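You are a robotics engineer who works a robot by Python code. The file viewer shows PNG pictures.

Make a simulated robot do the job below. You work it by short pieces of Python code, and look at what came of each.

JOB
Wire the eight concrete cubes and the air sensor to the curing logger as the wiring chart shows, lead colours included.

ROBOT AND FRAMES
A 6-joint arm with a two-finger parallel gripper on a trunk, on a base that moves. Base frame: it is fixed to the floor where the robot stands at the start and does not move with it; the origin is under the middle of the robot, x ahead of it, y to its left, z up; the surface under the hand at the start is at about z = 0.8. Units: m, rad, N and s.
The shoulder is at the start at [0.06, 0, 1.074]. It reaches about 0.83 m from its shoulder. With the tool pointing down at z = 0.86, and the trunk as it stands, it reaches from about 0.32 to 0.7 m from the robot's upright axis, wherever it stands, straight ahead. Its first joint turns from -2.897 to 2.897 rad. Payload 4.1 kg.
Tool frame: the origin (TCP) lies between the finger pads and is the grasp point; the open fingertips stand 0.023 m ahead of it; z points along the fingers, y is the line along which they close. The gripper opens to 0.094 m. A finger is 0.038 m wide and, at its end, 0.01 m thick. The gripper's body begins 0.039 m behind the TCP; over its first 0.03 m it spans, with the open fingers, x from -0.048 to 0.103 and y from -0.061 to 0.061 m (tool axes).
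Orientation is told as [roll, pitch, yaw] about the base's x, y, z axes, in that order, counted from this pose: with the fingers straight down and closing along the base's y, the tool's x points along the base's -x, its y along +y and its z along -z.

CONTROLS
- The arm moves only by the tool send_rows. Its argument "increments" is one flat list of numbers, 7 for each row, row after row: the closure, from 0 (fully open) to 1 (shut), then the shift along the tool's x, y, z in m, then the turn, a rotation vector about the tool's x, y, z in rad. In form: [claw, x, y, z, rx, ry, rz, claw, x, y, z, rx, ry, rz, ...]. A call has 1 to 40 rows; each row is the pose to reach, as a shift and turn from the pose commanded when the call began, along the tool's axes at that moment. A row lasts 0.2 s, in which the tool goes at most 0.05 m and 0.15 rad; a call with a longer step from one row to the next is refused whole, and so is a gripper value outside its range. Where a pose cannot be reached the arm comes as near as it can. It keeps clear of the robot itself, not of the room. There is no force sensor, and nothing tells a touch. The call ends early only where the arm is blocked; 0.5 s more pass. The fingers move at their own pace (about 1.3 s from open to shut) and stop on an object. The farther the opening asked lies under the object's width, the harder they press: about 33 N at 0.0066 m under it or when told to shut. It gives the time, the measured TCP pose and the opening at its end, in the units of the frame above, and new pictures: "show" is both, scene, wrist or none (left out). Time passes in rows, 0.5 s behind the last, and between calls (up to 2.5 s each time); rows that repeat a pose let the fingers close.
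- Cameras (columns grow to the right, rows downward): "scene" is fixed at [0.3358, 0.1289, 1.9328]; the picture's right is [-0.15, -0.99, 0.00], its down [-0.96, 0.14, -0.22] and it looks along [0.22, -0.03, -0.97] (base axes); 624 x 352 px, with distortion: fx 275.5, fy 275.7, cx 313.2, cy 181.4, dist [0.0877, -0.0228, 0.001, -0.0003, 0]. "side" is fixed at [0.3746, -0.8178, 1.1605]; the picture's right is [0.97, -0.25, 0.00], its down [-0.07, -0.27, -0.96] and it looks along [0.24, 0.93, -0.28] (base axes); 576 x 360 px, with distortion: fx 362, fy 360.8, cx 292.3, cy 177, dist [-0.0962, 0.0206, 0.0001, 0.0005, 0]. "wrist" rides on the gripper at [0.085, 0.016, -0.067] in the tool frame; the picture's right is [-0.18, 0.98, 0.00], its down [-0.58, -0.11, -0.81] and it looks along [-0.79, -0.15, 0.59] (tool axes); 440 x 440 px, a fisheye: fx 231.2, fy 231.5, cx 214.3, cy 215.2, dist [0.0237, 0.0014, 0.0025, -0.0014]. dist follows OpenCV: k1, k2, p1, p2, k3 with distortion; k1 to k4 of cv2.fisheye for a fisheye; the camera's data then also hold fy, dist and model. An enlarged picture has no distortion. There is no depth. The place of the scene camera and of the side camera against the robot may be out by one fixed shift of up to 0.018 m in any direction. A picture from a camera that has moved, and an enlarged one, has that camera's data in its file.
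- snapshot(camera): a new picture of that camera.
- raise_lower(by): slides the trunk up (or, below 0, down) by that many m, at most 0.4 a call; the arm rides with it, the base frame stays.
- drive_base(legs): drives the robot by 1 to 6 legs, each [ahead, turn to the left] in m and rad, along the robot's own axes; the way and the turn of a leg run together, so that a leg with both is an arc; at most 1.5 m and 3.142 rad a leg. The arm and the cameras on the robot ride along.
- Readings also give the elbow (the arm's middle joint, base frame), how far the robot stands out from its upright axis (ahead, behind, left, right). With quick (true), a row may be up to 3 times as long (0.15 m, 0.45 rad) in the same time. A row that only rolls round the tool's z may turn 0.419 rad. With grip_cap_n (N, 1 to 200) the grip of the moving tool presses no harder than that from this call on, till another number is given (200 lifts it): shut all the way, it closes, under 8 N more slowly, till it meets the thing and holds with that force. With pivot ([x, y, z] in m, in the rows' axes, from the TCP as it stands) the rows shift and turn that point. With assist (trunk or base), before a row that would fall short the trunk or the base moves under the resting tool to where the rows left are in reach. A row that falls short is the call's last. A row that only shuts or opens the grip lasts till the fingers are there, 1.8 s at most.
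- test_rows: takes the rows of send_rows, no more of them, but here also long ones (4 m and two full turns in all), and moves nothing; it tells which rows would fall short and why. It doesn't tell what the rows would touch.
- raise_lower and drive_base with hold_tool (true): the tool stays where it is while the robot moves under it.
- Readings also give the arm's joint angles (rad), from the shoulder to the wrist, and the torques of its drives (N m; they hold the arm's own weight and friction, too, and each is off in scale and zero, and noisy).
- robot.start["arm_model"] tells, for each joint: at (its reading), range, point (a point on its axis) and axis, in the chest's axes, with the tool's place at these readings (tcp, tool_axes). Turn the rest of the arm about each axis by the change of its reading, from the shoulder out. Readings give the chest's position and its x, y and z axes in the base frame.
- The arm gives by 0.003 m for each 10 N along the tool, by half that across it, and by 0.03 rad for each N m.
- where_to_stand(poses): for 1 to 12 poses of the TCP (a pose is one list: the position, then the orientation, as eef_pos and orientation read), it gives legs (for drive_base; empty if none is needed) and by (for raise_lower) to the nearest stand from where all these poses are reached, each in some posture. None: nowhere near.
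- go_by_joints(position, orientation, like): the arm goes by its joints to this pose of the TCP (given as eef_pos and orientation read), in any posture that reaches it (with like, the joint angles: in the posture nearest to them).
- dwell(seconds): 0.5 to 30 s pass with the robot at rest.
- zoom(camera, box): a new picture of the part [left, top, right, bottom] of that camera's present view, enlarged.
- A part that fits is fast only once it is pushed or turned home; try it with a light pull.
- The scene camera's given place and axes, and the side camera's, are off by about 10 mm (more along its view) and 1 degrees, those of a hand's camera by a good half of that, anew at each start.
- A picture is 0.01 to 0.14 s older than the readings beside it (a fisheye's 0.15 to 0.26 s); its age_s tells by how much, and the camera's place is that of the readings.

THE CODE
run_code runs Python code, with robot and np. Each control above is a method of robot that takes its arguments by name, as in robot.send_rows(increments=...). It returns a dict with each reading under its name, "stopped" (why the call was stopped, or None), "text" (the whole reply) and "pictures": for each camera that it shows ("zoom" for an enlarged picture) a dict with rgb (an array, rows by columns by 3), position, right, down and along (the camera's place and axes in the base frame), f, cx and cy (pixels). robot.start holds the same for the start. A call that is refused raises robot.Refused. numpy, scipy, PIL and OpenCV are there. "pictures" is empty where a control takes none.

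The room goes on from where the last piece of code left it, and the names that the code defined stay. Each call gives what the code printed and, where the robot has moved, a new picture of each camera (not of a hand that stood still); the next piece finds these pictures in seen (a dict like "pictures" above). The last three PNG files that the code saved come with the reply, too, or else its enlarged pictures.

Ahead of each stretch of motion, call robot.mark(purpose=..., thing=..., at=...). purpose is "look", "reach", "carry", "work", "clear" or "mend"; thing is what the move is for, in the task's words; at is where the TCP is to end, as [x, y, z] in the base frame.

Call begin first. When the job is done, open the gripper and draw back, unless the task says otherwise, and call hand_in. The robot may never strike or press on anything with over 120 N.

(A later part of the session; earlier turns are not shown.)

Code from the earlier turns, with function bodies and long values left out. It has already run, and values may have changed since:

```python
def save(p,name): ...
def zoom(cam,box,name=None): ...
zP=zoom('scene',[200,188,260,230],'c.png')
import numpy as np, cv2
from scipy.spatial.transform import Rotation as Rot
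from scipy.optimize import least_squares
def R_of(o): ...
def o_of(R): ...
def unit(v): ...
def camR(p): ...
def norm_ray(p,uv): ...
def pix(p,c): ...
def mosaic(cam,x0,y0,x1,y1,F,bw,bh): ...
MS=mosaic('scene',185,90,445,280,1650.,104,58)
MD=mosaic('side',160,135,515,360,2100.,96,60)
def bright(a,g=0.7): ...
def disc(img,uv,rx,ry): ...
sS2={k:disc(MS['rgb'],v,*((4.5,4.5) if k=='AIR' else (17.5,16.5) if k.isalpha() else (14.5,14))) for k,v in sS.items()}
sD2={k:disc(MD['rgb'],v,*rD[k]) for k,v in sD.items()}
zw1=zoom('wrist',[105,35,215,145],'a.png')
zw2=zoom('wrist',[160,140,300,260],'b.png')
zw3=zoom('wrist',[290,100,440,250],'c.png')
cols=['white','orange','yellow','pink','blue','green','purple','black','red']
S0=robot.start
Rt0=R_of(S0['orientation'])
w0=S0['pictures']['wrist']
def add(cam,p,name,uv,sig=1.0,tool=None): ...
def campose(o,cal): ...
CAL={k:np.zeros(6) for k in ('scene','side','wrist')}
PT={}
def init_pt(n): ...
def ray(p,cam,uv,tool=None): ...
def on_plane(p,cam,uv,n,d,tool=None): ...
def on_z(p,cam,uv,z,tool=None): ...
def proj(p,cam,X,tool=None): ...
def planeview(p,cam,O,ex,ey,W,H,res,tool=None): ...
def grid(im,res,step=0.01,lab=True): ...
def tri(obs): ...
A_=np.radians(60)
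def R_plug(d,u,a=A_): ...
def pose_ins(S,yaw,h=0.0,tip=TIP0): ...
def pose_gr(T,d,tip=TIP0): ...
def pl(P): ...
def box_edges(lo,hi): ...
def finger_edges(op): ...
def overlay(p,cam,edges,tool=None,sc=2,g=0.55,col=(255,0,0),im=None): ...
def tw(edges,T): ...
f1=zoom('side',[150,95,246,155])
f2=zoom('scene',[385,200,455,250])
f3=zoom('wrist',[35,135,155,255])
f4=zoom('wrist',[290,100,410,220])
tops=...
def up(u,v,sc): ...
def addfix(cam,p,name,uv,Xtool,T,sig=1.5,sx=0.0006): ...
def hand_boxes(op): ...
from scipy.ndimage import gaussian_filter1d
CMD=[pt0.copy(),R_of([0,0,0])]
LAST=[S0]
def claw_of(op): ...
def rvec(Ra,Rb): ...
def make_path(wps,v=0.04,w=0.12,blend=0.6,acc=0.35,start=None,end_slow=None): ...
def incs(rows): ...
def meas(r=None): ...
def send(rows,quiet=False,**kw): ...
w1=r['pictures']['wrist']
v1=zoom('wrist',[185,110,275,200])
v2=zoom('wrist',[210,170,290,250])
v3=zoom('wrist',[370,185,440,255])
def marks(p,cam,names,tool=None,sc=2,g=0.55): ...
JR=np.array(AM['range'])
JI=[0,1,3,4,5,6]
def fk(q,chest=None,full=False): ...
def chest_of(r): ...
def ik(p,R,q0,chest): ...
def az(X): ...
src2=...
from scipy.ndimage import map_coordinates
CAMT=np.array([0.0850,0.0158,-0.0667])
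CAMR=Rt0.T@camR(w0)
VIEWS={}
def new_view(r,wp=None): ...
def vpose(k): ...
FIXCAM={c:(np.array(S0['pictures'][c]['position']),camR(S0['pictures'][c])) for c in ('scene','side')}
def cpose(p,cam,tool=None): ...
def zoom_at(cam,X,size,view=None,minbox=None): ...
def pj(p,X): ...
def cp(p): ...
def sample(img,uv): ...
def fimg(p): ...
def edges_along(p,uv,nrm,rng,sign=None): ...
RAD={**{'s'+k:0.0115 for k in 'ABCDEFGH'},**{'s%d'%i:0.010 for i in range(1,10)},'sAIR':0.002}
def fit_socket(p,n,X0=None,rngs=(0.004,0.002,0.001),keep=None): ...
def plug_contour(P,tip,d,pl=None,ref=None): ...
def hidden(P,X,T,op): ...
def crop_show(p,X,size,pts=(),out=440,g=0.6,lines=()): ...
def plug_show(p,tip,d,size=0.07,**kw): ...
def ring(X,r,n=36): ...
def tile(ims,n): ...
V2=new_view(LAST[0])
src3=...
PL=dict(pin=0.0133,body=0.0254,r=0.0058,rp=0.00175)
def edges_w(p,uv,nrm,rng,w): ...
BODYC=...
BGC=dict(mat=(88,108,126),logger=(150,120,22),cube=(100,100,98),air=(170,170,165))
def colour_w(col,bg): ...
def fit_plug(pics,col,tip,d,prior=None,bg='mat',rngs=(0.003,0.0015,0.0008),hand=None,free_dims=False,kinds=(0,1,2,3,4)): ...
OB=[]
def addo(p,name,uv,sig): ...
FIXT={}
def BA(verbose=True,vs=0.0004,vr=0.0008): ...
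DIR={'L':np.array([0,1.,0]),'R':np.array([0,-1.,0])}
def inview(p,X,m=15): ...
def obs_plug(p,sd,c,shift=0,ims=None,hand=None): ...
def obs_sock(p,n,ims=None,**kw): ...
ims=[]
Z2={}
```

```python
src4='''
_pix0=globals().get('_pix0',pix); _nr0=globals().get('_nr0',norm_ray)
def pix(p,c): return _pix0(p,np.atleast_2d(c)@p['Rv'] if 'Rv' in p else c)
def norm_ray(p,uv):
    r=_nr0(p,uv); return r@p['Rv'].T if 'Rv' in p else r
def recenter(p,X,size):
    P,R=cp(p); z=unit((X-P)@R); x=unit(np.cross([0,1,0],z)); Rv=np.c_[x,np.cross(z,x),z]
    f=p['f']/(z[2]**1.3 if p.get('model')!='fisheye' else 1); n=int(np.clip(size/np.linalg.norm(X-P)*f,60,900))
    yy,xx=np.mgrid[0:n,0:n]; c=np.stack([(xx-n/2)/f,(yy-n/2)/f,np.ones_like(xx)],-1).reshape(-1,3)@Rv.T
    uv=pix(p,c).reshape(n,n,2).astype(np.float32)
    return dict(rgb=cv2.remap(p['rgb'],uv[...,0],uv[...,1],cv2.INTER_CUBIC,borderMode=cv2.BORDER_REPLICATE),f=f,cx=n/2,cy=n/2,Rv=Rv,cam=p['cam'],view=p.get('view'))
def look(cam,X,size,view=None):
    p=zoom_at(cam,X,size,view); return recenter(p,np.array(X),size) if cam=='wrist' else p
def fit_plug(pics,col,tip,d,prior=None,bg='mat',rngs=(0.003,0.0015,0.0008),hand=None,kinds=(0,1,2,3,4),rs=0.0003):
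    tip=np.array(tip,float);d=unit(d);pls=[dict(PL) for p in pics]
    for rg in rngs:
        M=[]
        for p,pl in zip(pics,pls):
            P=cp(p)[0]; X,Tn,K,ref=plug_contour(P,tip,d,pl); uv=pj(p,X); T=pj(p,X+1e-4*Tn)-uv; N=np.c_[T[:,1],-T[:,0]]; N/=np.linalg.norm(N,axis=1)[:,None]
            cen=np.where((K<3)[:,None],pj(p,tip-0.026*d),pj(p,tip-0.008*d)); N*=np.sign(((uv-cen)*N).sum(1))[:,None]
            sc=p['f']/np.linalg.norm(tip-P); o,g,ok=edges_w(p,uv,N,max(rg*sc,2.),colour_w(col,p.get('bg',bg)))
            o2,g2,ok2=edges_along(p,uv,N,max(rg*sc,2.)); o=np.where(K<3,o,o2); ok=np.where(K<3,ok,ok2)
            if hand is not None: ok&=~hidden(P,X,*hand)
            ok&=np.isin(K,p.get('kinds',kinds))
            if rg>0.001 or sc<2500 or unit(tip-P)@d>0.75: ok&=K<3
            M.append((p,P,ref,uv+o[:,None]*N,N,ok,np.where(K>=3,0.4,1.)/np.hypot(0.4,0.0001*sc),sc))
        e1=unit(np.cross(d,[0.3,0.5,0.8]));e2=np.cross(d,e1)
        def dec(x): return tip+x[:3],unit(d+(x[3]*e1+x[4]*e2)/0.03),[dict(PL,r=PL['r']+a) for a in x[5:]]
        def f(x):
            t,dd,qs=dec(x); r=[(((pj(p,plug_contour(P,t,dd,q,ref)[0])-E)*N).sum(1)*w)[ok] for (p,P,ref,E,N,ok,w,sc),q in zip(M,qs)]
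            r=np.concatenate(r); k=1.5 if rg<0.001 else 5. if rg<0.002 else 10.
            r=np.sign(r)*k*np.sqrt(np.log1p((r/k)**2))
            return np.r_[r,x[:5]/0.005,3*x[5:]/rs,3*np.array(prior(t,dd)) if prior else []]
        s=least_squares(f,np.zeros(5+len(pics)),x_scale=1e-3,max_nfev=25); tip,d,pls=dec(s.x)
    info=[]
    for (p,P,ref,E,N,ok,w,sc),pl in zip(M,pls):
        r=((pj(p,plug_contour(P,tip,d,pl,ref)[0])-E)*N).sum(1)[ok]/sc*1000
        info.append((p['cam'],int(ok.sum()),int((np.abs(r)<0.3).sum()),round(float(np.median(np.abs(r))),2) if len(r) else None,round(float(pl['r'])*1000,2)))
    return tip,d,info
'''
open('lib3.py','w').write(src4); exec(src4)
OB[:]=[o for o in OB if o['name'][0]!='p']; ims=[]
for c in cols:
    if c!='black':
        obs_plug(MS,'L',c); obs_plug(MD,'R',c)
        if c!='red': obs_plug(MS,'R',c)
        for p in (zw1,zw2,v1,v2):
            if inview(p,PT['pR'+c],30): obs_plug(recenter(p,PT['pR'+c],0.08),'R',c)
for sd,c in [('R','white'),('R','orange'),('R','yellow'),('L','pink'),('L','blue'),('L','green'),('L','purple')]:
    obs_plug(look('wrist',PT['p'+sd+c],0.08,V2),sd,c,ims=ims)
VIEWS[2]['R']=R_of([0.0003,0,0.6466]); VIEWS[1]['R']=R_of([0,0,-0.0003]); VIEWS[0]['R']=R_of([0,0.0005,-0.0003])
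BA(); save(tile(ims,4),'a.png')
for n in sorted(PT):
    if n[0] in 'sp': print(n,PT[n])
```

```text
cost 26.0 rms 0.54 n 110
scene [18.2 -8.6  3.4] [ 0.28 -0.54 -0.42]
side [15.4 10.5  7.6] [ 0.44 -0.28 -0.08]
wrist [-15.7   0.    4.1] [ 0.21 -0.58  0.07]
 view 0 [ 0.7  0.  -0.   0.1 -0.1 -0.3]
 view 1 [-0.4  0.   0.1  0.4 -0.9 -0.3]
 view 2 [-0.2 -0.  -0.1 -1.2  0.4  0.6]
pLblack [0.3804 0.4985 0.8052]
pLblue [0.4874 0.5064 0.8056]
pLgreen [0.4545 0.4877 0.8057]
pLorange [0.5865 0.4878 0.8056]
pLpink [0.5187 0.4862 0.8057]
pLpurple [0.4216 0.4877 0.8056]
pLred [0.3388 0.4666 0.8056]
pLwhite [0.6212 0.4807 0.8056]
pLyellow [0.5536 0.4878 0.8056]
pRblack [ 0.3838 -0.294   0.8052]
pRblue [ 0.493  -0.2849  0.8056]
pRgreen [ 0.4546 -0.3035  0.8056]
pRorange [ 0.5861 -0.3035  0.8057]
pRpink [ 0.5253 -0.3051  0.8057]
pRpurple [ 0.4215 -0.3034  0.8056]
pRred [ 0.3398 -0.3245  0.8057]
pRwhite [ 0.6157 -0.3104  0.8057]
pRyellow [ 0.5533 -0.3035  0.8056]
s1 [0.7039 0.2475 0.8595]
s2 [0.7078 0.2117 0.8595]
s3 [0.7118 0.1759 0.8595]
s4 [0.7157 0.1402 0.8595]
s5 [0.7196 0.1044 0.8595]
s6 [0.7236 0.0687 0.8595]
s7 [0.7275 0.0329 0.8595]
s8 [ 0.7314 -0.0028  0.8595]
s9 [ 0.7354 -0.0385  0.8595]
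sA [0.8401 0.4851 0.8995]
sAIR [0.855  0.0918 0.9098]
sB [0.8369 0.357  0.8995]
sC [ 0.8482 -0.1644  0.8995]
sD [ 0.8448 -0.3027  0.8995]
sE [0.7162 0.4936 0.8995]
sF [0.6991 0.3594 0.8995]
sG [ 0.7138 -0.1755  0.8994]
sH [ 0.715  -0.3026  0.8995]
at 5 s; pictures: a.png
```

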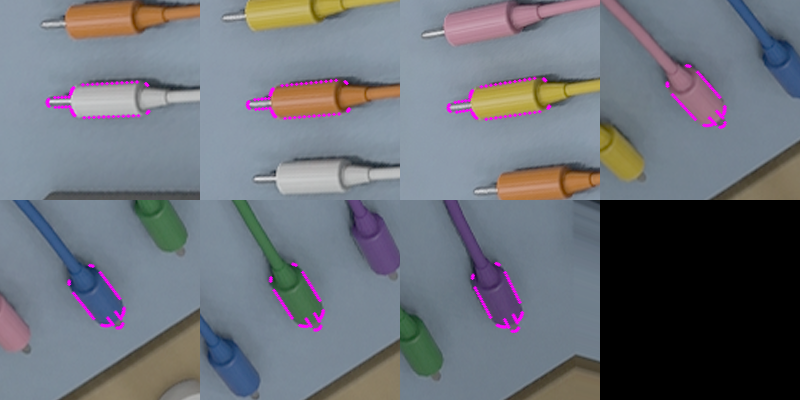

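```python
src5='''
CUBE={k:on_z(MS,'scene',v,0.8995)[:,:2] for k,v in tops.items()}
CUBE['logger']=on_z(MS,'scene',[(463,369),(934,255),(979,408),(501,530)],0.8595)[:,:2]
CUBE['air']=on_z(MS,'scene',[(640,137),(768,122),(781,212),(650,228)],0.9098)[:,:2]
BOXES={}
for k,v in CUBE.items():
    c=v.mean(0); ex=unit((v[0]+v[1]-v[2]-v[3])/2); ey=np.array([-ex[1],ex[0]]); top={'logger':0.8595,'air':0.9098}.get(k,0.8995)
    h=[np.abs((v-c)@ex).mean(),np.abs((v-c)@ey).mean(),(top-0.8)/2]
    BOXES[k]=(np.r_[c,(top+0.8)/2],np.array([[ex[0],ey[0],0],[ex[1],ey[1],0],[0,0,1]]),np.array(h))
BOXES['mat']=(np.array([0.61,0.092,0.79]),np.eye(3),np.array([0.295,0.474,0.01]))
BOXES['wall']=(np.array([1.0,0,1.]),np.eye(3),np.array([0.105,2,1]))
CH=(np.array([0.1749,0.0577,1.1139]),Rot.from_euler('z',0.6466).as_matrix())
def set_platform(): BOXES['platform']=(CH[0]+CH[1]@[0.0,0.04,-0.209],CH[1],np.array([0.182,0.152,0.037]))
set_platform()
def hand_boxes(op):
    h=op/2
    return [([-.019,h,.002],[.019,h+.010,.023]),([-.019,-h-.010,.002],[.019,-h,.023]),
       ([-.0195,h,-.027],[.0195,h+.014,.002]),([-.0195,-h-.014,-.027],[.0195,-h,.002]),
       ([-.021,h,-.038],[.021,h+.0145,-.027]),([-.021,-h-.0145,-.038],[.021,-h,-.027]),
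       ([-.027,-.0462,-.094],[.027,.0462,-.039]),([-.048,-.021,-.083],[-.028,.021,-.047]),([.085,.0,-.097],[.108,.033,-.067]),([-.033,-.033,-.145],[.033,.033,-.094])]
PARTS=['tip+','tip-','fin+','fin-','mount+','mount-','body','sidebox','camera','flange']
def box_pts(lo,hi,st=0.006):
    ax=[np.linspace(a,b,max(2,int((b-a)/st)+2)) for a,b in zip(lo,hi)]; G=np.stack(np.meshgrid(*ax,indexing='ij'),-1)
    m=np.ones(G.shape[:3],bool); m[1:-1,1:-1,1:-1]=False; return G[m]
_HP={}
def hand_pts(op):
    k=round(op,3)
    if k not in _HP:
        L=[box_pts(*b) for b in hand_boxes(k)]; _HP[k]=(np.vstack(L),np.concatenate([[i]*len(a) for i,a in enumerate(L)]))
    return _HP[k]
def sdf(X,b):
    q=np.abs((X-b[0])@b[1])-b[2]; return np.linalg.norm(np.maximum(q,0),axis=1)+np.minimum(q.max(1),0)
PLUGGED={}
def clear(T,op,skip=(),tipmat=False,q=None):
    H,ix=hand_pts(op); X=T[0]+H@T[1].T; out=[]; W=(T[0]-0.177*T[1][:,2])[None]
    for k,b in BOXES.items():
        if k in skip: continue
        d=sdf(X,b)
        if k=='mat' and not tipmat: d=np.where(ix<4,1,d)
        i=d.argmin(); out.append((d[i],k,PARTS[ix[i]])); out.append((sdf(W,b)[0]-0.062,k,'wrist'))
    for n in PLUGGED:
        if n in skip: continue
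        S=PT[n]; rr=np.linalg.norm(X[:,:2]-S[:2],axis=1); zz=X[:,2]-S[2]
        d=np.minimum(np.hypot(np.maximum(rr-0.006,0),np.maximum(zz-0.026,0)),np.hypot(np.maximum(rr-0.003,0),np.maximum(zz-0.042,0)))
        i=d.argmin(); out.append((d[i],n,PARTS[ix[i]]))
    out.sort(); return [(round(float(a)*1000,1),b,c) for a,b,c in out[:3]]
ZM=0.8000; ZP=0.8056
def grasp_pose(tip,d,gap=0.0015,h1=0.0005,a=A_):
    """hand pose for a plug lying on the mat; gap: forward finger corner behind the plug's shoulder; h1: low corner over the mat"""
    d=unit([d[0],d[1],0]); R=R_plug(d,[0,0,1],a)
    C1=np.array(tip,float)-(PL['pin']+gap+0.038*np.cos(a))*d; C1[2]=ZM+h1
    return C1-R@[-0.019,0,0.023],R
def rotz(a): return Rot.from_euler('z',a).as_matrix()
def check(rows,q0=None,every=1,skip=(),verbose=True):
    q=np.array(q0 if q0 is not None else LAST[0]['joint angles'],float); Q=[q]; worst=(1e9,); pp,pR=CMD; ms=0;mr=0
    for i,(c,p,R) in enumerate(rows):
        q,e=ik(p,R,q,CH); Q.append(q)
        if e>1e-4: print('  unreachable row',i,e)
        cl=clear((p,R),0.094*(1-c),skip)[0]
        if cl[0]<worst[0]: worst=cl+(i,)
        if i or q0 is None: ms=max(ms,np.linalg.norm(p-pp));mr=max(mr,np.linalg.norm(rvec(pR,R)))
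        pp,pR=p,R
    Q=np.array(Q); lim=np.minimum(Q-JR[:,0],JR[:,1]-Q)[:,JI].min(0)
    if verbose: print('rows',len(rows),'step',round(ms,3),round(mr,3),'max dq',np.abs(np.diff(Q,axis=0)).max(0)[JI].round(2),'limit margin',lim.round(2),'min|q5|',np.abs(Q[:,5]).min().round(2),'clear',worst,'q end',Q[-1].round(2))
    return Q
'''
open('lib4.py','w').write(src5); exec(src5)
for sd,sg in (('R',1),('L',-1)):
    tip=PT['p'+sd+'white']+0.026*DIR[sd]
    for psi in (0,10,15,18,21,25,28,32,36,40):
        d=rotz(sg*np.radians(psi))@DIR[sd]; piv=tip-0.0155*DIR[sd]
        T=grasp_pose(piv+0.0155*d,d); c1=tip-0.0335*DIR[sd]; T2=grasp_pose(c1+0.0335*d,d)
        print(sd,psi,'swung',clear(T,0.012,skip=['mat'])[:2],' in place',clear(T2,0.022,skip=['mat'])[:2])
for psi in (0,4,8,12):
    tip=PT['pLorange']+0.026*DIR['L']; d=rotz(-np.radians(psi))@DIR['L']; c1=tip-0.0335*DIR['L']
    print('orange L',psi,clear(grasp_pose(c1+0.0335*d,d),0.022,skip=['mat']))
print(clear(grasp_pose(PT['pRorange']+0.026*DIR['R'],DIR['R']),0.022))
```

```text
R 0 swung [(-16.6, 'G', 'wrist'), (-13.0, 'G', 'body')]  in place [(-16.6, 'G', 'wrist'), (-13.0, 'G', 'body')]
R 10 swung [(1.6, 'H', 'body'), (2.8, 'G', 'body')]  in place [(-1.5, 'H', 'body'), (-0.1, 'G', 'body')]
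R 15 swung [(6.6, 'H', 'body'), (11.1, 'G', 'body')]  in place [(2.0, 'H', 'body'), (6.5, 'G', 'body')]
R 18 swung [(9.8, 'H', 'body'), (15.9, 'G', 'body')]  in place [(4.3, 'H', 'body'), (10.4, 'G', 'body')]
R 21 swung [(13.0, 'H', 'body'), (20.6, 'G', 'body')]  in place [(6.6, 'H', 'body'), (14.1, 'G', 'body')]
R 25 swung [(17.5, 'H', 'body'), (26.5, 'G', 'body')]  in place [(9.9, 'H', 'body'), (18.9, 'G', 'body')]
R 28 swung [(20.9, 'H', 'body'), (30.7, 'G', 'body')]  in place [(10.3, 'H', 'tip-'), (22.2, 'G', 'body')]
R 32 swung [(23.6, 'H', 'tip-'), (35.9, 'G', 'body')]  in place [(9.9, 'H', 'tip-'), (26.4, 'G', 'body')]
R 36 swung [(24.1, 'H', 'tip-'), (40.8, 'G', 'body')]  in place [(9.6, 'H', 'tip-'), (30.2, 'G', 'body')]
R 40 swung [(24.8, 'H', 'tip-'), (45.2, 'G', 'body')]  in place [(9.5, 'H', 'tip-'), (33.6, 'G', 'body')]
L 0 swung [(-35.8, 'F', 'wrist'), (-35.5, 'F', 'body')]  in place [(-35.8, 'F', 'wrist'), (-35.5, 'F', 'body')]
L 10 swung [(-19.1, 'F', 'body'), (-8.8, 'F', 'wrist')]  in place [(-21.5, 'F', 'body'), (-11.7, 'F', 'wrist')]
L 15 swung [(-12.4, 'F', 'body'), (5.2, 'F', 'wrist')]  in place [(-16.0, 'F', 'body'), (0.9, 'F', 'wrist')]
L 18 swung [(-8.7, 'F', 'body'), (9.2, 'E', 'body')]  in place [(-12.9, 'F', 'body'), (6.1, 'E', 'tip+')]
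L 21 swung [(-5.2, 'F', 'body'), (12.3, 'E', 'body')]  in place [(-10.0, 'F', 'body'), (5.6, 'E', 'tip+')]
L 25 swung [(-1.0, 'F', 'body'), (16.7, 'E', 'body')]  in place [(-6.3, 'F', 'body'), (5.1, 'E', 'tip+')]
L 28 swung [(2.8, 'F', 'body'), (17.4, 'E', 'tip+')]  in place [(-4.0, 'F', 'body'), (4.7, 'E', 'tip+')]
L 32 swung [(8.3, 'F', 'body'), (17.9, 'E', 'tip+')]  in place [(-0.8, 'F', 'body'), (4.4, 'E', 'tip+')]
L 36 swung [(13.5, 'F', 'body'), (18.5, 'E', 'tip+')]  in place [(2.9, 'F', 'body'), (4.2, 'E', 'tip+')]
L 40 swung [(18.5, 'F', 'body'), (19.2, 'E', 'tip+')]  in place [(4.2, 'E', 'tip+'), (6.9, 'F', 'body')]
orange L 0 [(-6.6, 'F', 'wrist'), (-5.2, 'F', 'body'), (22.1, 'E', 'body')]
orange L 4 [(-0.2, 'F', 'body'), (4.2, 'F', 'wrist'), (24.5, 'E', 'body')]
orange L 8 [(5.2, 'F', 'body'), (14.9, 'F', 'wrist'), (27.1, 'E', 'body')]
orange L 12 [(10.4, 'F', 'body'), (25.4, 'F', 'wrist'), (29.9, 'E', 'body')]
[(10.4, 'mat', 'sidebox'), (12.2, 'G', 'wrist'), (14.6, 'G', 'body')]
at 5 s; pictures: none, as the robot has not moved
```

```python
def q_of(T,q0=None): 
    q,e=ik(T[0],T[1],q0 if q0 is not None else LAST[0]['joint angles'],CH); assert e<1e-4,e; return q
def jway(qs,c0,c1,n=8):
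    """waypoints along a smooth joint-space curve through qs"""
    qs=np.array(qs); out=[]
    from scipy.special import comb
    m=len(qs)-1
    for t in np.linspace(0,1,n+1)[1:]:
        q=sum(comb(m,i)*t**i*(1-t)**(m-i)*qs[i] for i in range(m+1)); p,R=fk(q,CH); out.append((p,R,c0+(c1-c0)*min(1,t*1.3)))
    return out
def lift(T,dz=0,dx=0,dy=0): return (T[0]+[dx,dy,dz],T[1])
tipW=PT['pRwhite']+0.026*DIR['R']; psi=np.radians(19); dW=rotz(psi)@DIR['R']
c1=tipW-0.0335*DIR['R']; Tin=grasp_pose(c1+0.0335*dW,dW)
hov=lift(Tin,0.022,-0.003); pre=lift(Tin,0.10,-0.035,0.01)
qa=q_of(CMD); qb=q_of(pre,[1.2,1.0,0,1.6,-1.9,0.9,-0.4]); print(qa,qb)
cl=claw_of(0.022)
rows=make_path(jway([qa,qb],0,cl)+[(*hov,cl,0.6)])
Q=check(rows); print(robot.test_rows(increments=incs(rows))['text'])
for c,p,R in rows[::2]: print(round(c,2),p,R[:,2].round(2))
```

```text
[ 1.1015 -0.0009  0.      2.1674  0.0001  0.975  -1.1015] [ 1.2977  0.7316  0.      2.0672 -2.3866  0.777  -0.2691]
rows 21 step 0.026 0.12 max dq [0.01 0.08 0.06 0.17 0.01 0.06] limit margin [1.57 1.06 0.4  0.47 1.03 1.9 ] min|q5| 0.78 clear (8.0, 'H', 'body', 20) q end [ 1.27  1.    0.    1.85 -2.39  0.82 -0.23]
every row is in reach
0.0 [ 0.523  -0.0561  1.0889] [-0.01 -0.01 -1.  ]
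0.1 [ 0.512  -0.0927  1.0724] [-0.11 -0.16 -0.98]
0.22 [ 0.5019 -0.1403  1.0553] [-0.21 -0.35 -0.91]
0.36 [ 0.4993 -0.1861  1.0418] [-0.26 -0.53 -0.81]
0.49 [ 0.5058 -0.2264  1.0284] [-0.23 -0.69 -0.69]
0.63 [ 0.5213 -0.2584  1.0104] [-0.14 -0.8  -0.58]
0.75 [ 0.5427 -0.2782  0.985 ] [ 0.01 -0.86 -0.51]
0.77 [ 0.5653 -0.2843  0.9505] [ 0.18 -0.85 -0.49]
0.77 [ 0.5852 -0.2856  0.909 ] [ 0.28 -0.82 -0.5 ]
0.77 [ 0.6028 -0.291   0.8663] [ 0.28 -0.82 -0.5 ]
0.77 [ 0.6093 -0.2931  0.8505] [ 0.28 -0.82 -0.5 ]
at 5 s; pictures: scene, wrist, side
```

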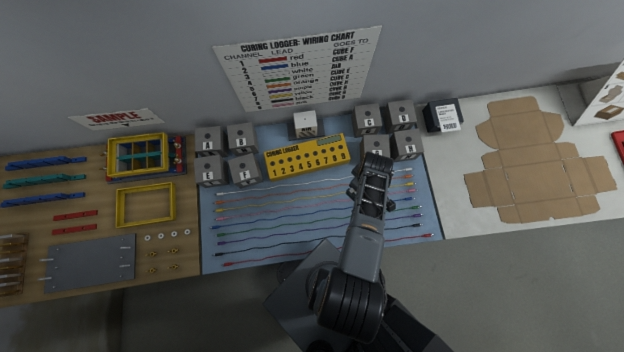

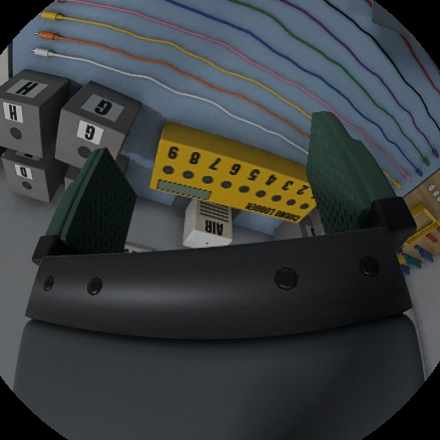

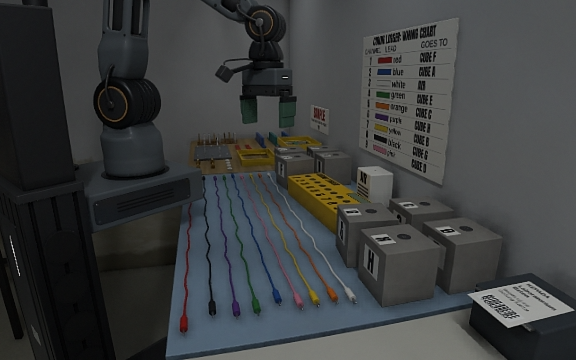

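```python
robot.mark(purpose='reach',thing='white lead, right plug',at=list(map(float,Tin[0])))
r=send(rows)
V=new_view(r); print(VIEWS[V]['raw'],fk(r['joint angles'],CH)[0],CMD[0])
print(np.degrees(CMD[1]@rvec(CMD[1],VIEWS[V]['R'])),np.degrees(CMD[1]@rvec(CMD[1],fk(r['joint angles'],CH)[1])))
ims=[]
for c in ['white','orange','yellow','pink','blue','green']:
    p=look('wrist',PT['pR'+c],0.08,V)
    t,d,i=fit_plug([p],c,PT['pR'+c]+0.026*DIR['R'],DIR['R'],prior=lambda t,d:[(t[2]-ZP)/0.0003,d[2]/0.01],hand=(vpose(V),r['opening']))
    print(c,((t-0.026*d-PT['pR'+c])*1000).round(1),d,i); ims.append(plug_show(p,t,d,out=330))
save(tile(ims,3),'a.png')
Eh=tw(sum([box_edges(*b) for b in hand_boxes(r['opening'])[:8]],[]),vpose(V))
ps=look('side',CMD[0]+[0,0,0.0],0.13); save(overlay(ps,'side',Eh),'b.png')
pw=zoom('wrist',[140,80,300,240]); save(overlay(pw,'wrist',Eh[:24],V),'c.png')
```

```text
t 9.7 rows 21 pos [ 0.6091 -0.2923  0.8498] err mm [-0.2  0.8 -0.7] rot err deg [-0.19 -0.12  0.02] open 0.0225 
  q [1.269, 1.004, 0.0, 1.847, -2.388, 0.824, -0.229] tau [-0.08, -17.8, 0.5, -4.25, -0.24, 0.91, -0.11] chest z 1.1134
(array([ 0.6091, -0.2923,  0.8498]), array([ 0.61  , -0.2932,  0.8491])) [ 0.6091 -0.2926  0.8506] [ 0.6093 -0.2931  0.8505]
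[-0.2734 -0.0931 -0.0476] [-0.1694 -0.0023  0.0014]
white [ 1.1 -0.3 -0.2] [-0.0075 -1.      0.0016] [('wrist', 39, 33, 0.04, 5.7)]
orange [ 0.   0.  -0.1] [ 0. -1.  0.] [('wrist', 0, 0, None, 5.8)]
yellow [ 2.   0.2 -0.1] [-0.0003 -1.      0.001 ] [('wrist', 53, 48, 0.02, 5.71)]
pink [ 2.4  0.2 -0.1] [ 0.0136 -0.9999 -0.    ] [('wrist', 43, 38, 0.04, 5.84)]
blue [ 2.8 -0.1  0. ] [ 0.0278 -0.9996 -0.    ] [('wrist', 26, 21, 0.19, 5.84)]
green [ 3.5  0.1 -0.1] [ 0.0069 -1.      0.0025] [('wrist', 51, 37, 0.06, 5.67)]
at 10 s; pictures: scene, wrist, side, a.png, b.png, c.png
```

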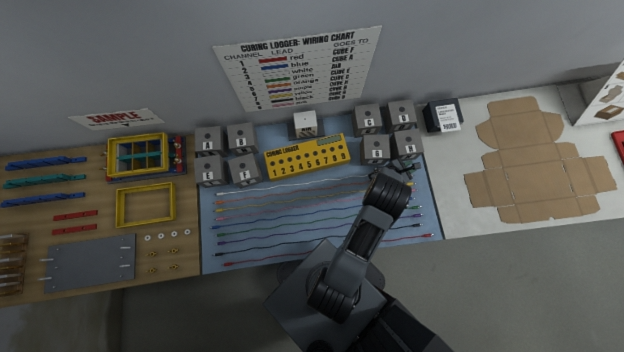

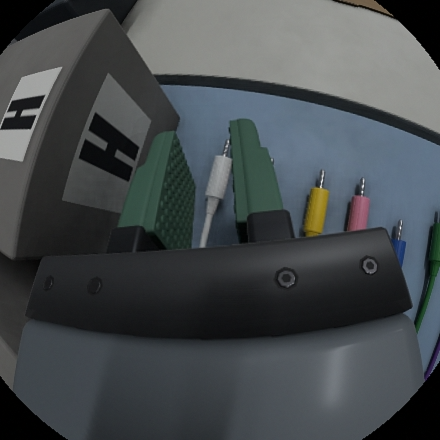

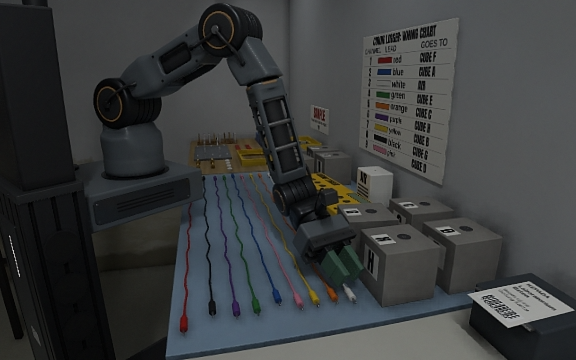

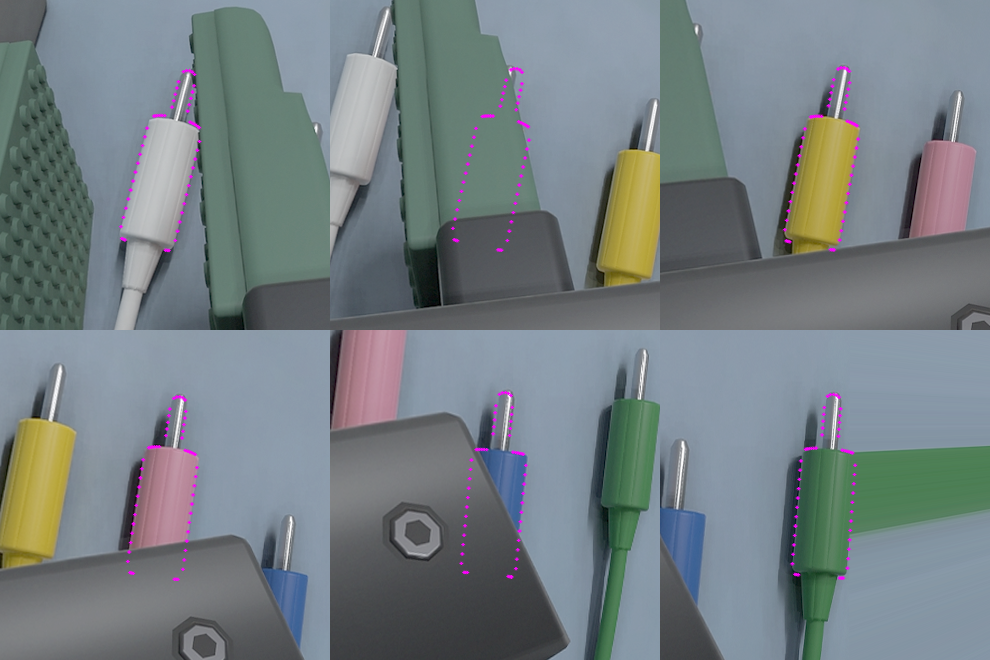

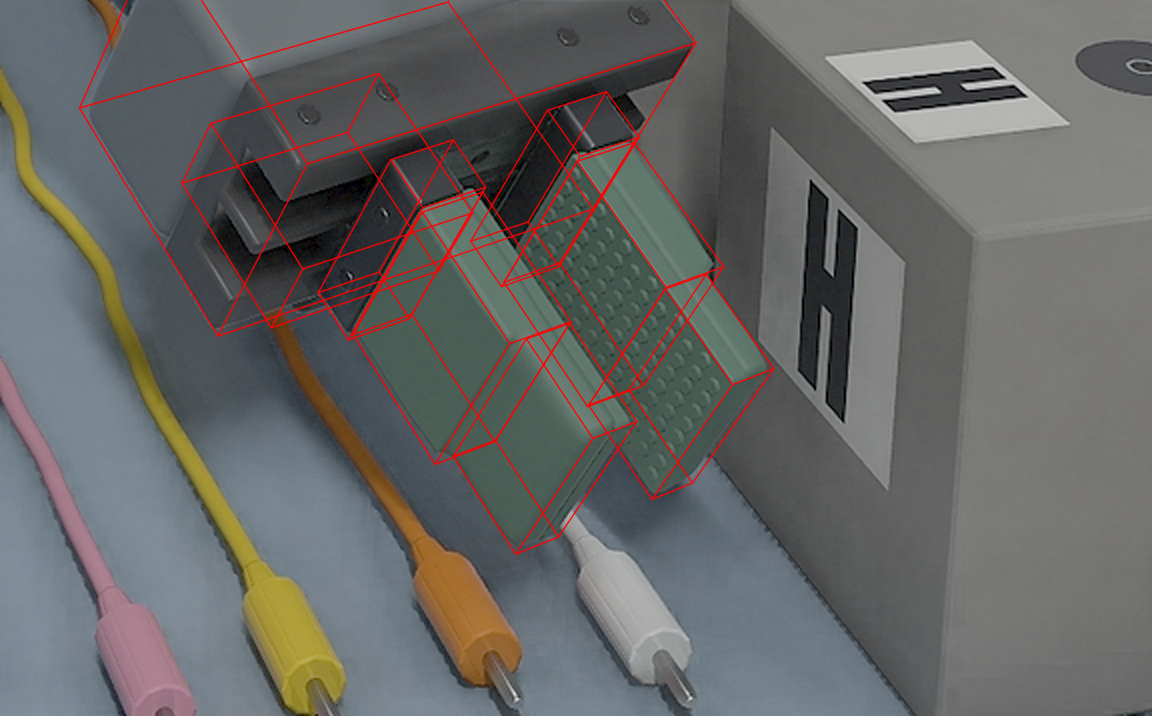

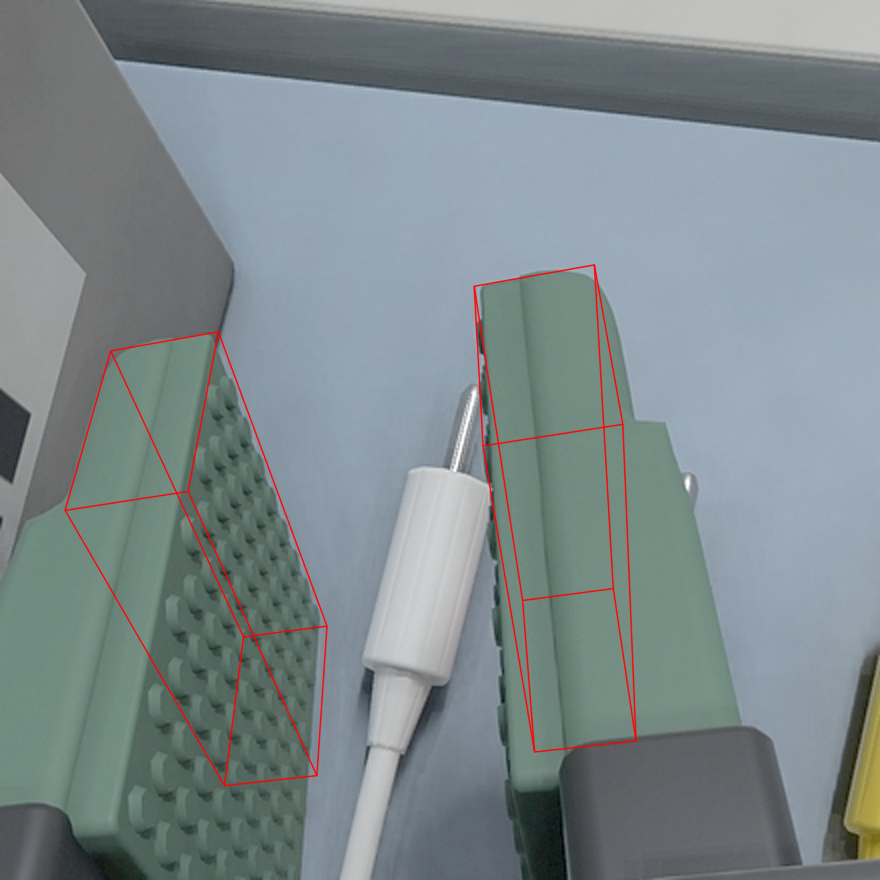

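```python
hand=(vpose(V),r['opening'])
for c,sh in [('white',0.001),('yellow',0.002),('pink',0.0024),('green',0.0035)]:
    obs_plug(look('wrist',PT['pR'+c],0.08,V),'R',c,np.array([sh,0,0]),hand=hand)
ps['cam']='side'
# screw heads and finger corners seen by the side camera
op=r['opening']
for n,uv,Xt in [('g3a',(593,438),[.019,op/2+.010,.023]),('g3b',(774,371),[.019,-op/2-.010,.023]),('g3c',(517,552),[-.019,op/2+.010,.023])]:
    PT[n]=vpose(V)[0]+vpose(V)[1]@Xt; print(n,(pj(ps,PT[n])[0]+.5)*2-.5,uv); addo(ps,n,up(*uv,2),1.5); FIXT[n]=(V,np.array(Xt),0.0004)
BA()
for n in ['pRwhite','pRorange','pRgreen','pLwhite','s1','s3','s9','sA','sD']: print(n,PT[n])
print(vpose(V)[0],CMD[0])
Eh=tw(sum([box_edges(*b) for b in hand_boxes(r['opening'])[:8]],[]),vpose(V))
pw=zoom('wrist',[160,105,270,215]); save(overlay(pw,'wrist',Eh[:24],V),'c.png')
```

```text
g3a [592.4553 437.929 ] (593, 438)
g3b [773.4363 368.2635] (774, 371)
g3c [515.202  553.6466] (517, 552)
cost 41.5 rms 0.65 n 117
scene [17.1 -8.6  5.6] [ 0.3  -0.59 -0.53]
side [16.3  9.5  8.1] [ 0.45 -0.37 -0.14]
wrist [-15.2   0.3   3.1] [ 0.19 -0.51 -0.02]
 view 0 [ 0.8 -0.  -0.1  0.1  0.1 -0.5]
 view 1 [-0.6 -0.5 -0.   0.2 -0.5 -0.9]
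 view 2 [ 0.1  0.4 -0.5 -0.8  0.3  0.7]
 view 3 [-0.2  0.1  0.8  0.1  0.8  0.3]
pRwhite [ 0.6162 -0.3103  0.8057]
pRorange [ 0.5867 -0.3032  0.8056]
pRgreen [ 0.455  -0.3034  0.8054]
pLwhite [0.6203 0.4827 0.8055]
s1 [0.7036 0.249  0.8596]
s3 [0.7116 0.1773 0.8596]
s9 [ 0.7357 -0.0375  0.8596]
sA [0.8397 0.4875 0.8997]
sD [ 0.8458 -0.3019  0.8997]
[ 0.6093 -0.2926  0.8503] [ 0.6093 -0.2931  0.8505]
at 10 s; pictures: c.png
```

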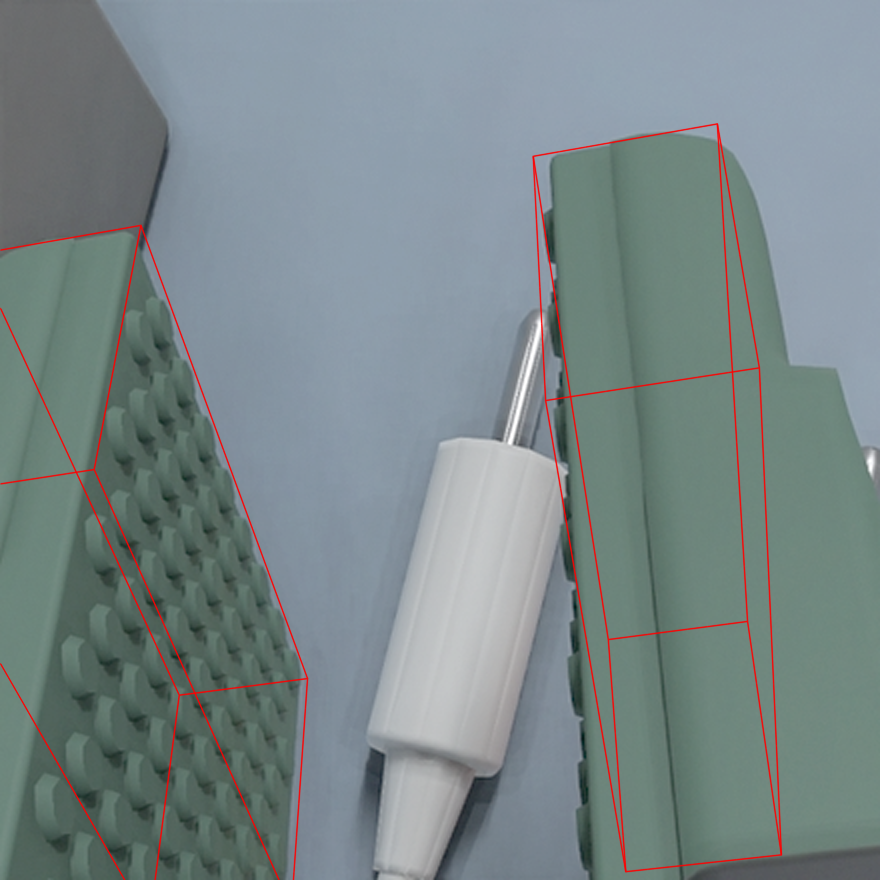

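```python
tipW=PT['pRwhite']+0.026*DIR['R']; dW=rotz(np.radians(18))@DIR['R']
c1=tipW-0.0335*DIR['R']; Tin=grasp_pose(c1+0.0335*dW,dW,h1=0.0008)
piv=tipW-0.0155*DIR['R']; Tsw=grasp_pose(piv+0.0155*dW,dW,h1=0.0008)
print(Tin[0],Tsw[0])
rows=make_path([(*Tin,cl,0.2)])
c2=claw_of(0.0155)
mix=lambda a,b,t:(a[0]+(b[0]-a[0])*t,a[1]@Rot.from_rotvec(rvec(a[1],b[1])*t).as_matrix())
rows+=[(cl,*mix(Tin,Tsw,0.25)),(c2,*mix(Tin,Tsw,0.5)),(c2,*mix(Tin,Tsw,0.8)),(c2,*Tsw)]
check(rows)
robot.mark(purpose='reach',thing='white lead, right plug',at=list(map(float,Tsw[0])))
r=send(rows)
def see_mat(col,tip,d,side=False,name='a.png',rngs=(0.004,0.002,0.001,0.0008)):
    r=LAST[0]; V=new_view(r); hand=(vpose(V),r['opening'])
    p=look('wrist',tip-0.022*d,0.085,V); pics=[p]
    t,dd,i=fit_plug(pics,col,tip,d,prior=lambda t,d:[(t[2]-ZP)/0.0003,d[2]/0.01],hand=hand,rngs=rngs)
    T=vpose(V); print('tip',t,'dir',dd,i,'\n in tool: tip',((t-T[0])@T[1]*1000).round(1),'dir',dd@T[1],'pose-cmd',((T[0]-CMD[0])*1000).round(1))
    ims=[plug_show(p,t,dd,0.08,out=560)]
    if side: ps=look('side',tip-0.03*d,0.1); ims.append(plug_show(ps,t,dd,0.1,out=560))
    save(np.hstack(ims),name); return t,dd,V
d2=rotz(np.radians(12))@DIR['R']
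tW,dW2,V=see_mat('white',piv+0.0155*d2,d2,True)
```

```text
[ 0.613  -0.2928  0.8288] [ 0.6075 -0.2937  0.8288]
rows 9 step 0.008 0.007 max dq [0.   0.03 0.02 0.01 0.01 0.  ] limit margin [1.59 0.99 0.72 0.47 1.17 2.77] min|q5| 0.82 clear (3.7, 'H', 'body', 4) q end [ 1.27  1.07  0.    1.81 -2.38  0.84 -0.21]
t 11.9 rows 9 pos [ 0.6094 -0.2942  0.8295] err mm [ 1.9 -0.5  0.7] rot err deg [-0.31  0.05 -0.19] open 0.0157 
  q [1.269, 1.068, 0.0, 1.803, -2.379, 0.845, -0.218] tau [0.06, -15.57, 0.48, -3.08, -0.04, 0.46, -0.03] chest z 1.1134
tip [ 0.6251 -0.3346  0.8056] dir [ 0.389  -0.9213  0.0001] [('wrist', 15, 8, 0.25, 5.72)] 
 in tool: tip [ 0.8 -3.7 49.2] dir [ 0.4925 -0.0874  0.8659] pose-cmd [ 0.9 -0.9  0.5]
at 12 s; pictures: scene, wrist, side, a.png
```

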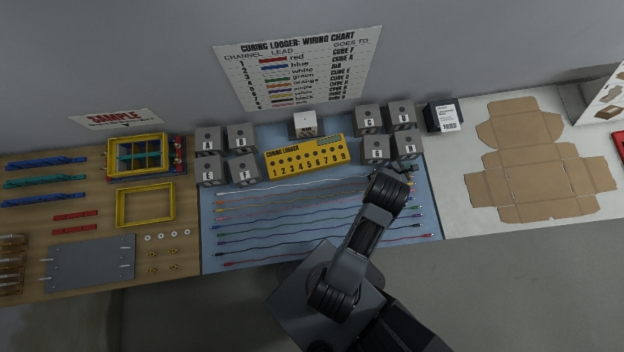

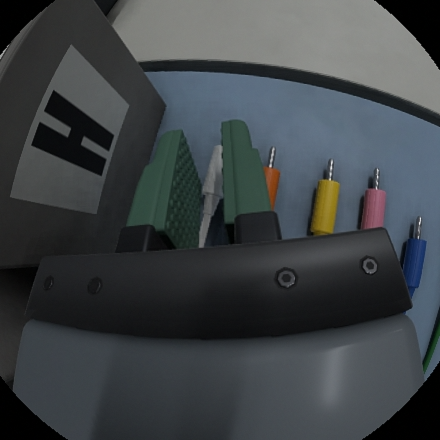

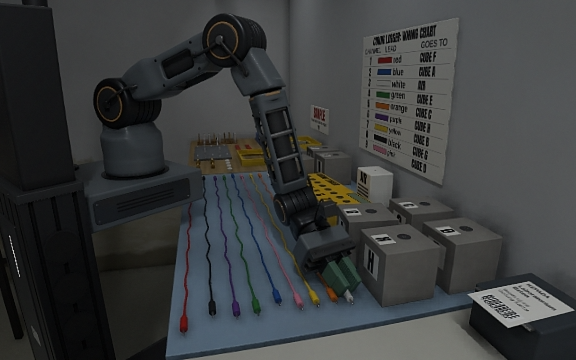

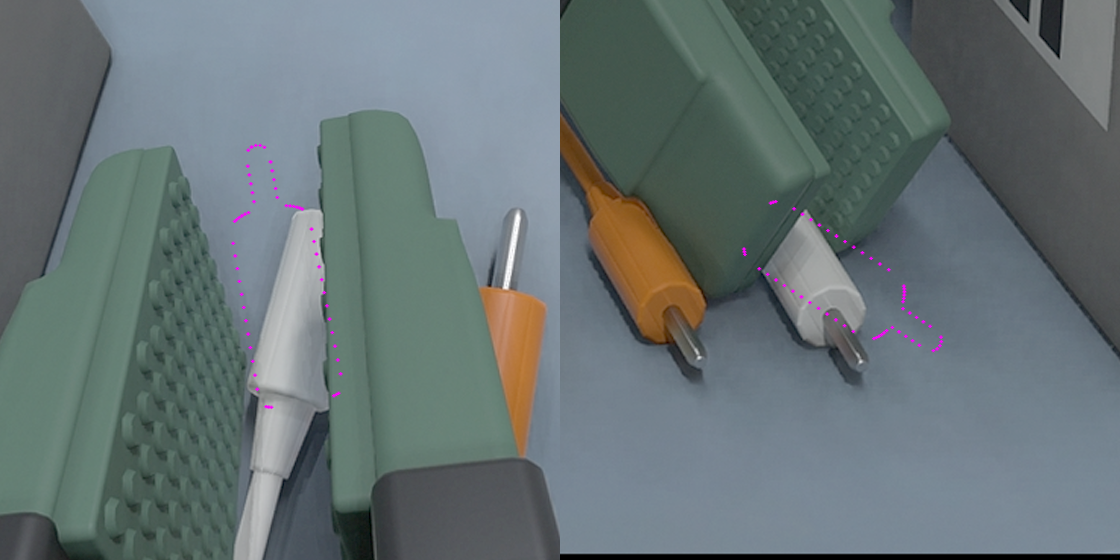

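```python
def see_mat(col,tip,d,side=False,name='a.png',rngs=(0.004,0.002,0.001,0.0008),V=None,z=None,scene=False):
    r=LAST[0]; V=new_view(r) if V is None else V; hand=(vpose(V),r['opening']); z=z or ZP
    p=look('wrist',tip-0.022*d,0.085,V); pics=[p]
    if side: pics.append(look('side',tip-0.03*d,0.1))
    if scene: pics.append(look('scene',tip-0.03*d,0.1))
    t,dd,i=fit_plug(pics,col,tip,d,prior=lambda t,d:[(t[2]-z)/0.0003,d[2]/0.01],hand=hand,rngs=rngs)
    T=vpose(V); print('tip',t,'dir',dd,i,'\n in tool: tip',((t-T[0])@T[1]*1000).round(1),'dir',dd@T[1],'pose-cmd',((T[0]-CMD[0])*1000).round(1))
    save(np.hstack([plug_show(q,t,dd,0.08,out=520) for q in pics]),name); return t,dd,V
tW,dW2,_=see_mat('white',tipW+[-0.005,0,0],DIR['R'],True,V=V)
tO,dO,_=see_mat('orange',PT['pRorange']+0.026*DIR['R']+[-0.003,0,0],DIR['R'],True,V=V,name='b.png')
for psi in (6,8,10,12):
    d=rotz(np.radians(psi))@DIR['R']; c1=tW-0.0335*dW2
    print(psi,clear(grasp_pose(c1+0.0335*d,d),0.012,skip=['mat'])[:2])
```

```text
tip [ 0.6106 -0.3364  0.8058] dir [-0.0279 -0.9996 -0.0043] [('wrist', 16, 15, 0.03, 5.72), ('side', 45, 42, 0.05, 5.85)] 
 in tool: tip [-0.4 10.6 46.7] dir [0.4614 0.3333 0.8222] pose-cmd [ 0.9 -0.9  0.5]
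tip [ 0.5858 -0.3292  0.8057] dir [ 0.0012 -1.     -0.0014] [('wrist', 29, 19, 0.05, 5.94), ('side', 49, 41, 0.06, 5.8)] 
 in tool: tip [-7.7 32.  34.3] dir [0.4686 0.3058 0.8288] pose-cmd [ 0.9 -0.9  0.5]
6 [(-1.5, 'G', 'body'), (-0.1, 'H', 'body')]
8 [(0.9, 'G', 'body'), (1.2, 'H', 'body')]
10 [(2.6, 'H', 'body'), (3.7, 'G', 'body')]
12 [(4.0, 'H', 'body'), (6.5, 'G', 'body')]
at 12 s; pictures: a.png, b.png
```

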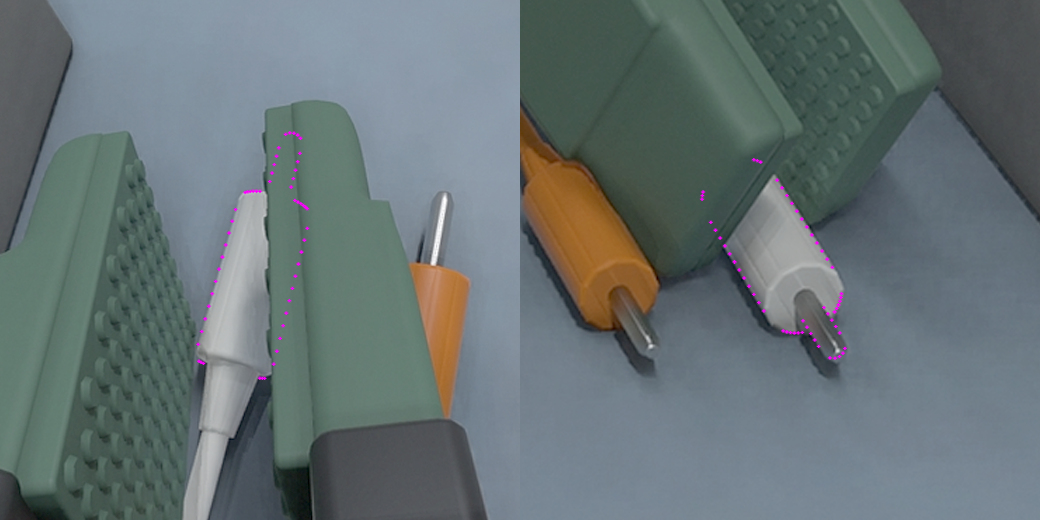

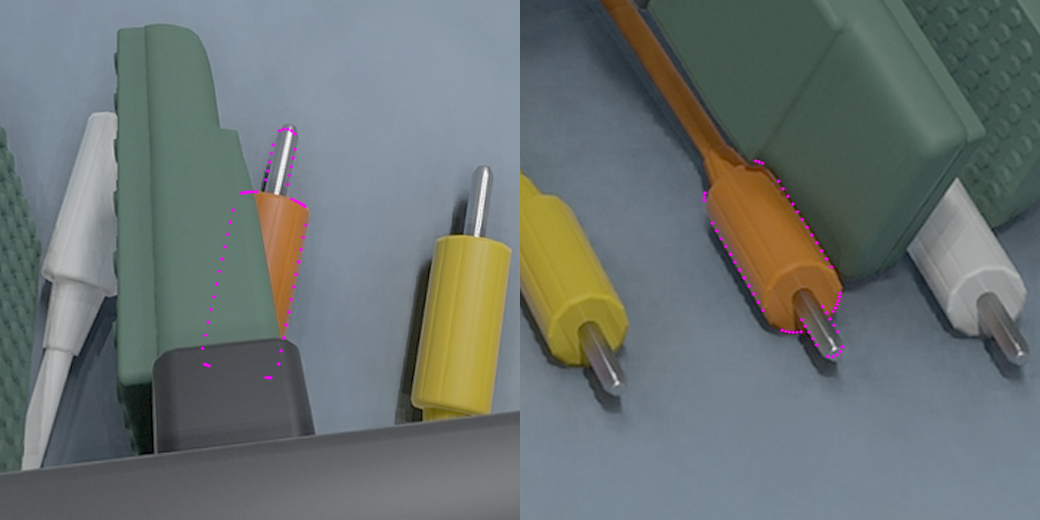

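```python
def rel(T,V):
    """command that brings the hand, as estimated at view V, to T"""
    P=vpose(V); return (T[0]-(P[0]-VIEWS[V]['cmd'][0]),T[1])
d=rotz(np.radians(12))@DIR['R']; c1=tW-0.0335*unit([dW2[0],dW2[1],0])
Tg=grasp_pose(c1+0.0335*d,d,h1=0.0005); print(clear(Tg,0.0155))
Tg=rel(Tg,V)
rows=make_path([(*Tg,None,0.4)]); rows+=[(1.0,*Tg)]
robot.mark(purpose='reach',thing='white lead, right plug',at=list(map(float,Tg[0])))
r=send(rows,grip_cap_n=30)
dg=rotz(np.radians(8))@DIR['R']
tW,dW2,V=see_mat('white',c1+0.0335*dg,dg,True)
```

```text
[(4.0, 'H', 'body'), (6.5, 'G', 'body'), (10.4, 'mat', 'sidebox')]
t 13.9 rows 6 pos [ 0.6101 -0.2924  0.8296] err mm [ 1.6 -0.6  1.6] rot err deg [-0.14 -0.12  0.19] open 0.0108 
  q [1.236, 1.079, 0.0, 1.766, -2.213, 0.853, -0.272] tau [0.08, -15.22, 0.48, -2.78, -0.22, 0.34, -0.07] chest z 1.1134
tip [ 0.617  -0.3368  0.8057] dir [ 0.1602 -0.9871 -0.001 ] [('wrist', 16, 12, 0.09, 6.05), ('side', 47, 45, 0.09, 5.87)] 
 in tool: tip [ 1.6  2.7 50.4] dir [0.4952 0.0505 0.8673] pose-cmd [ 1.8 -0.9  1.4]
at 14 s; pictures: scene, wrist, side, a.png
```

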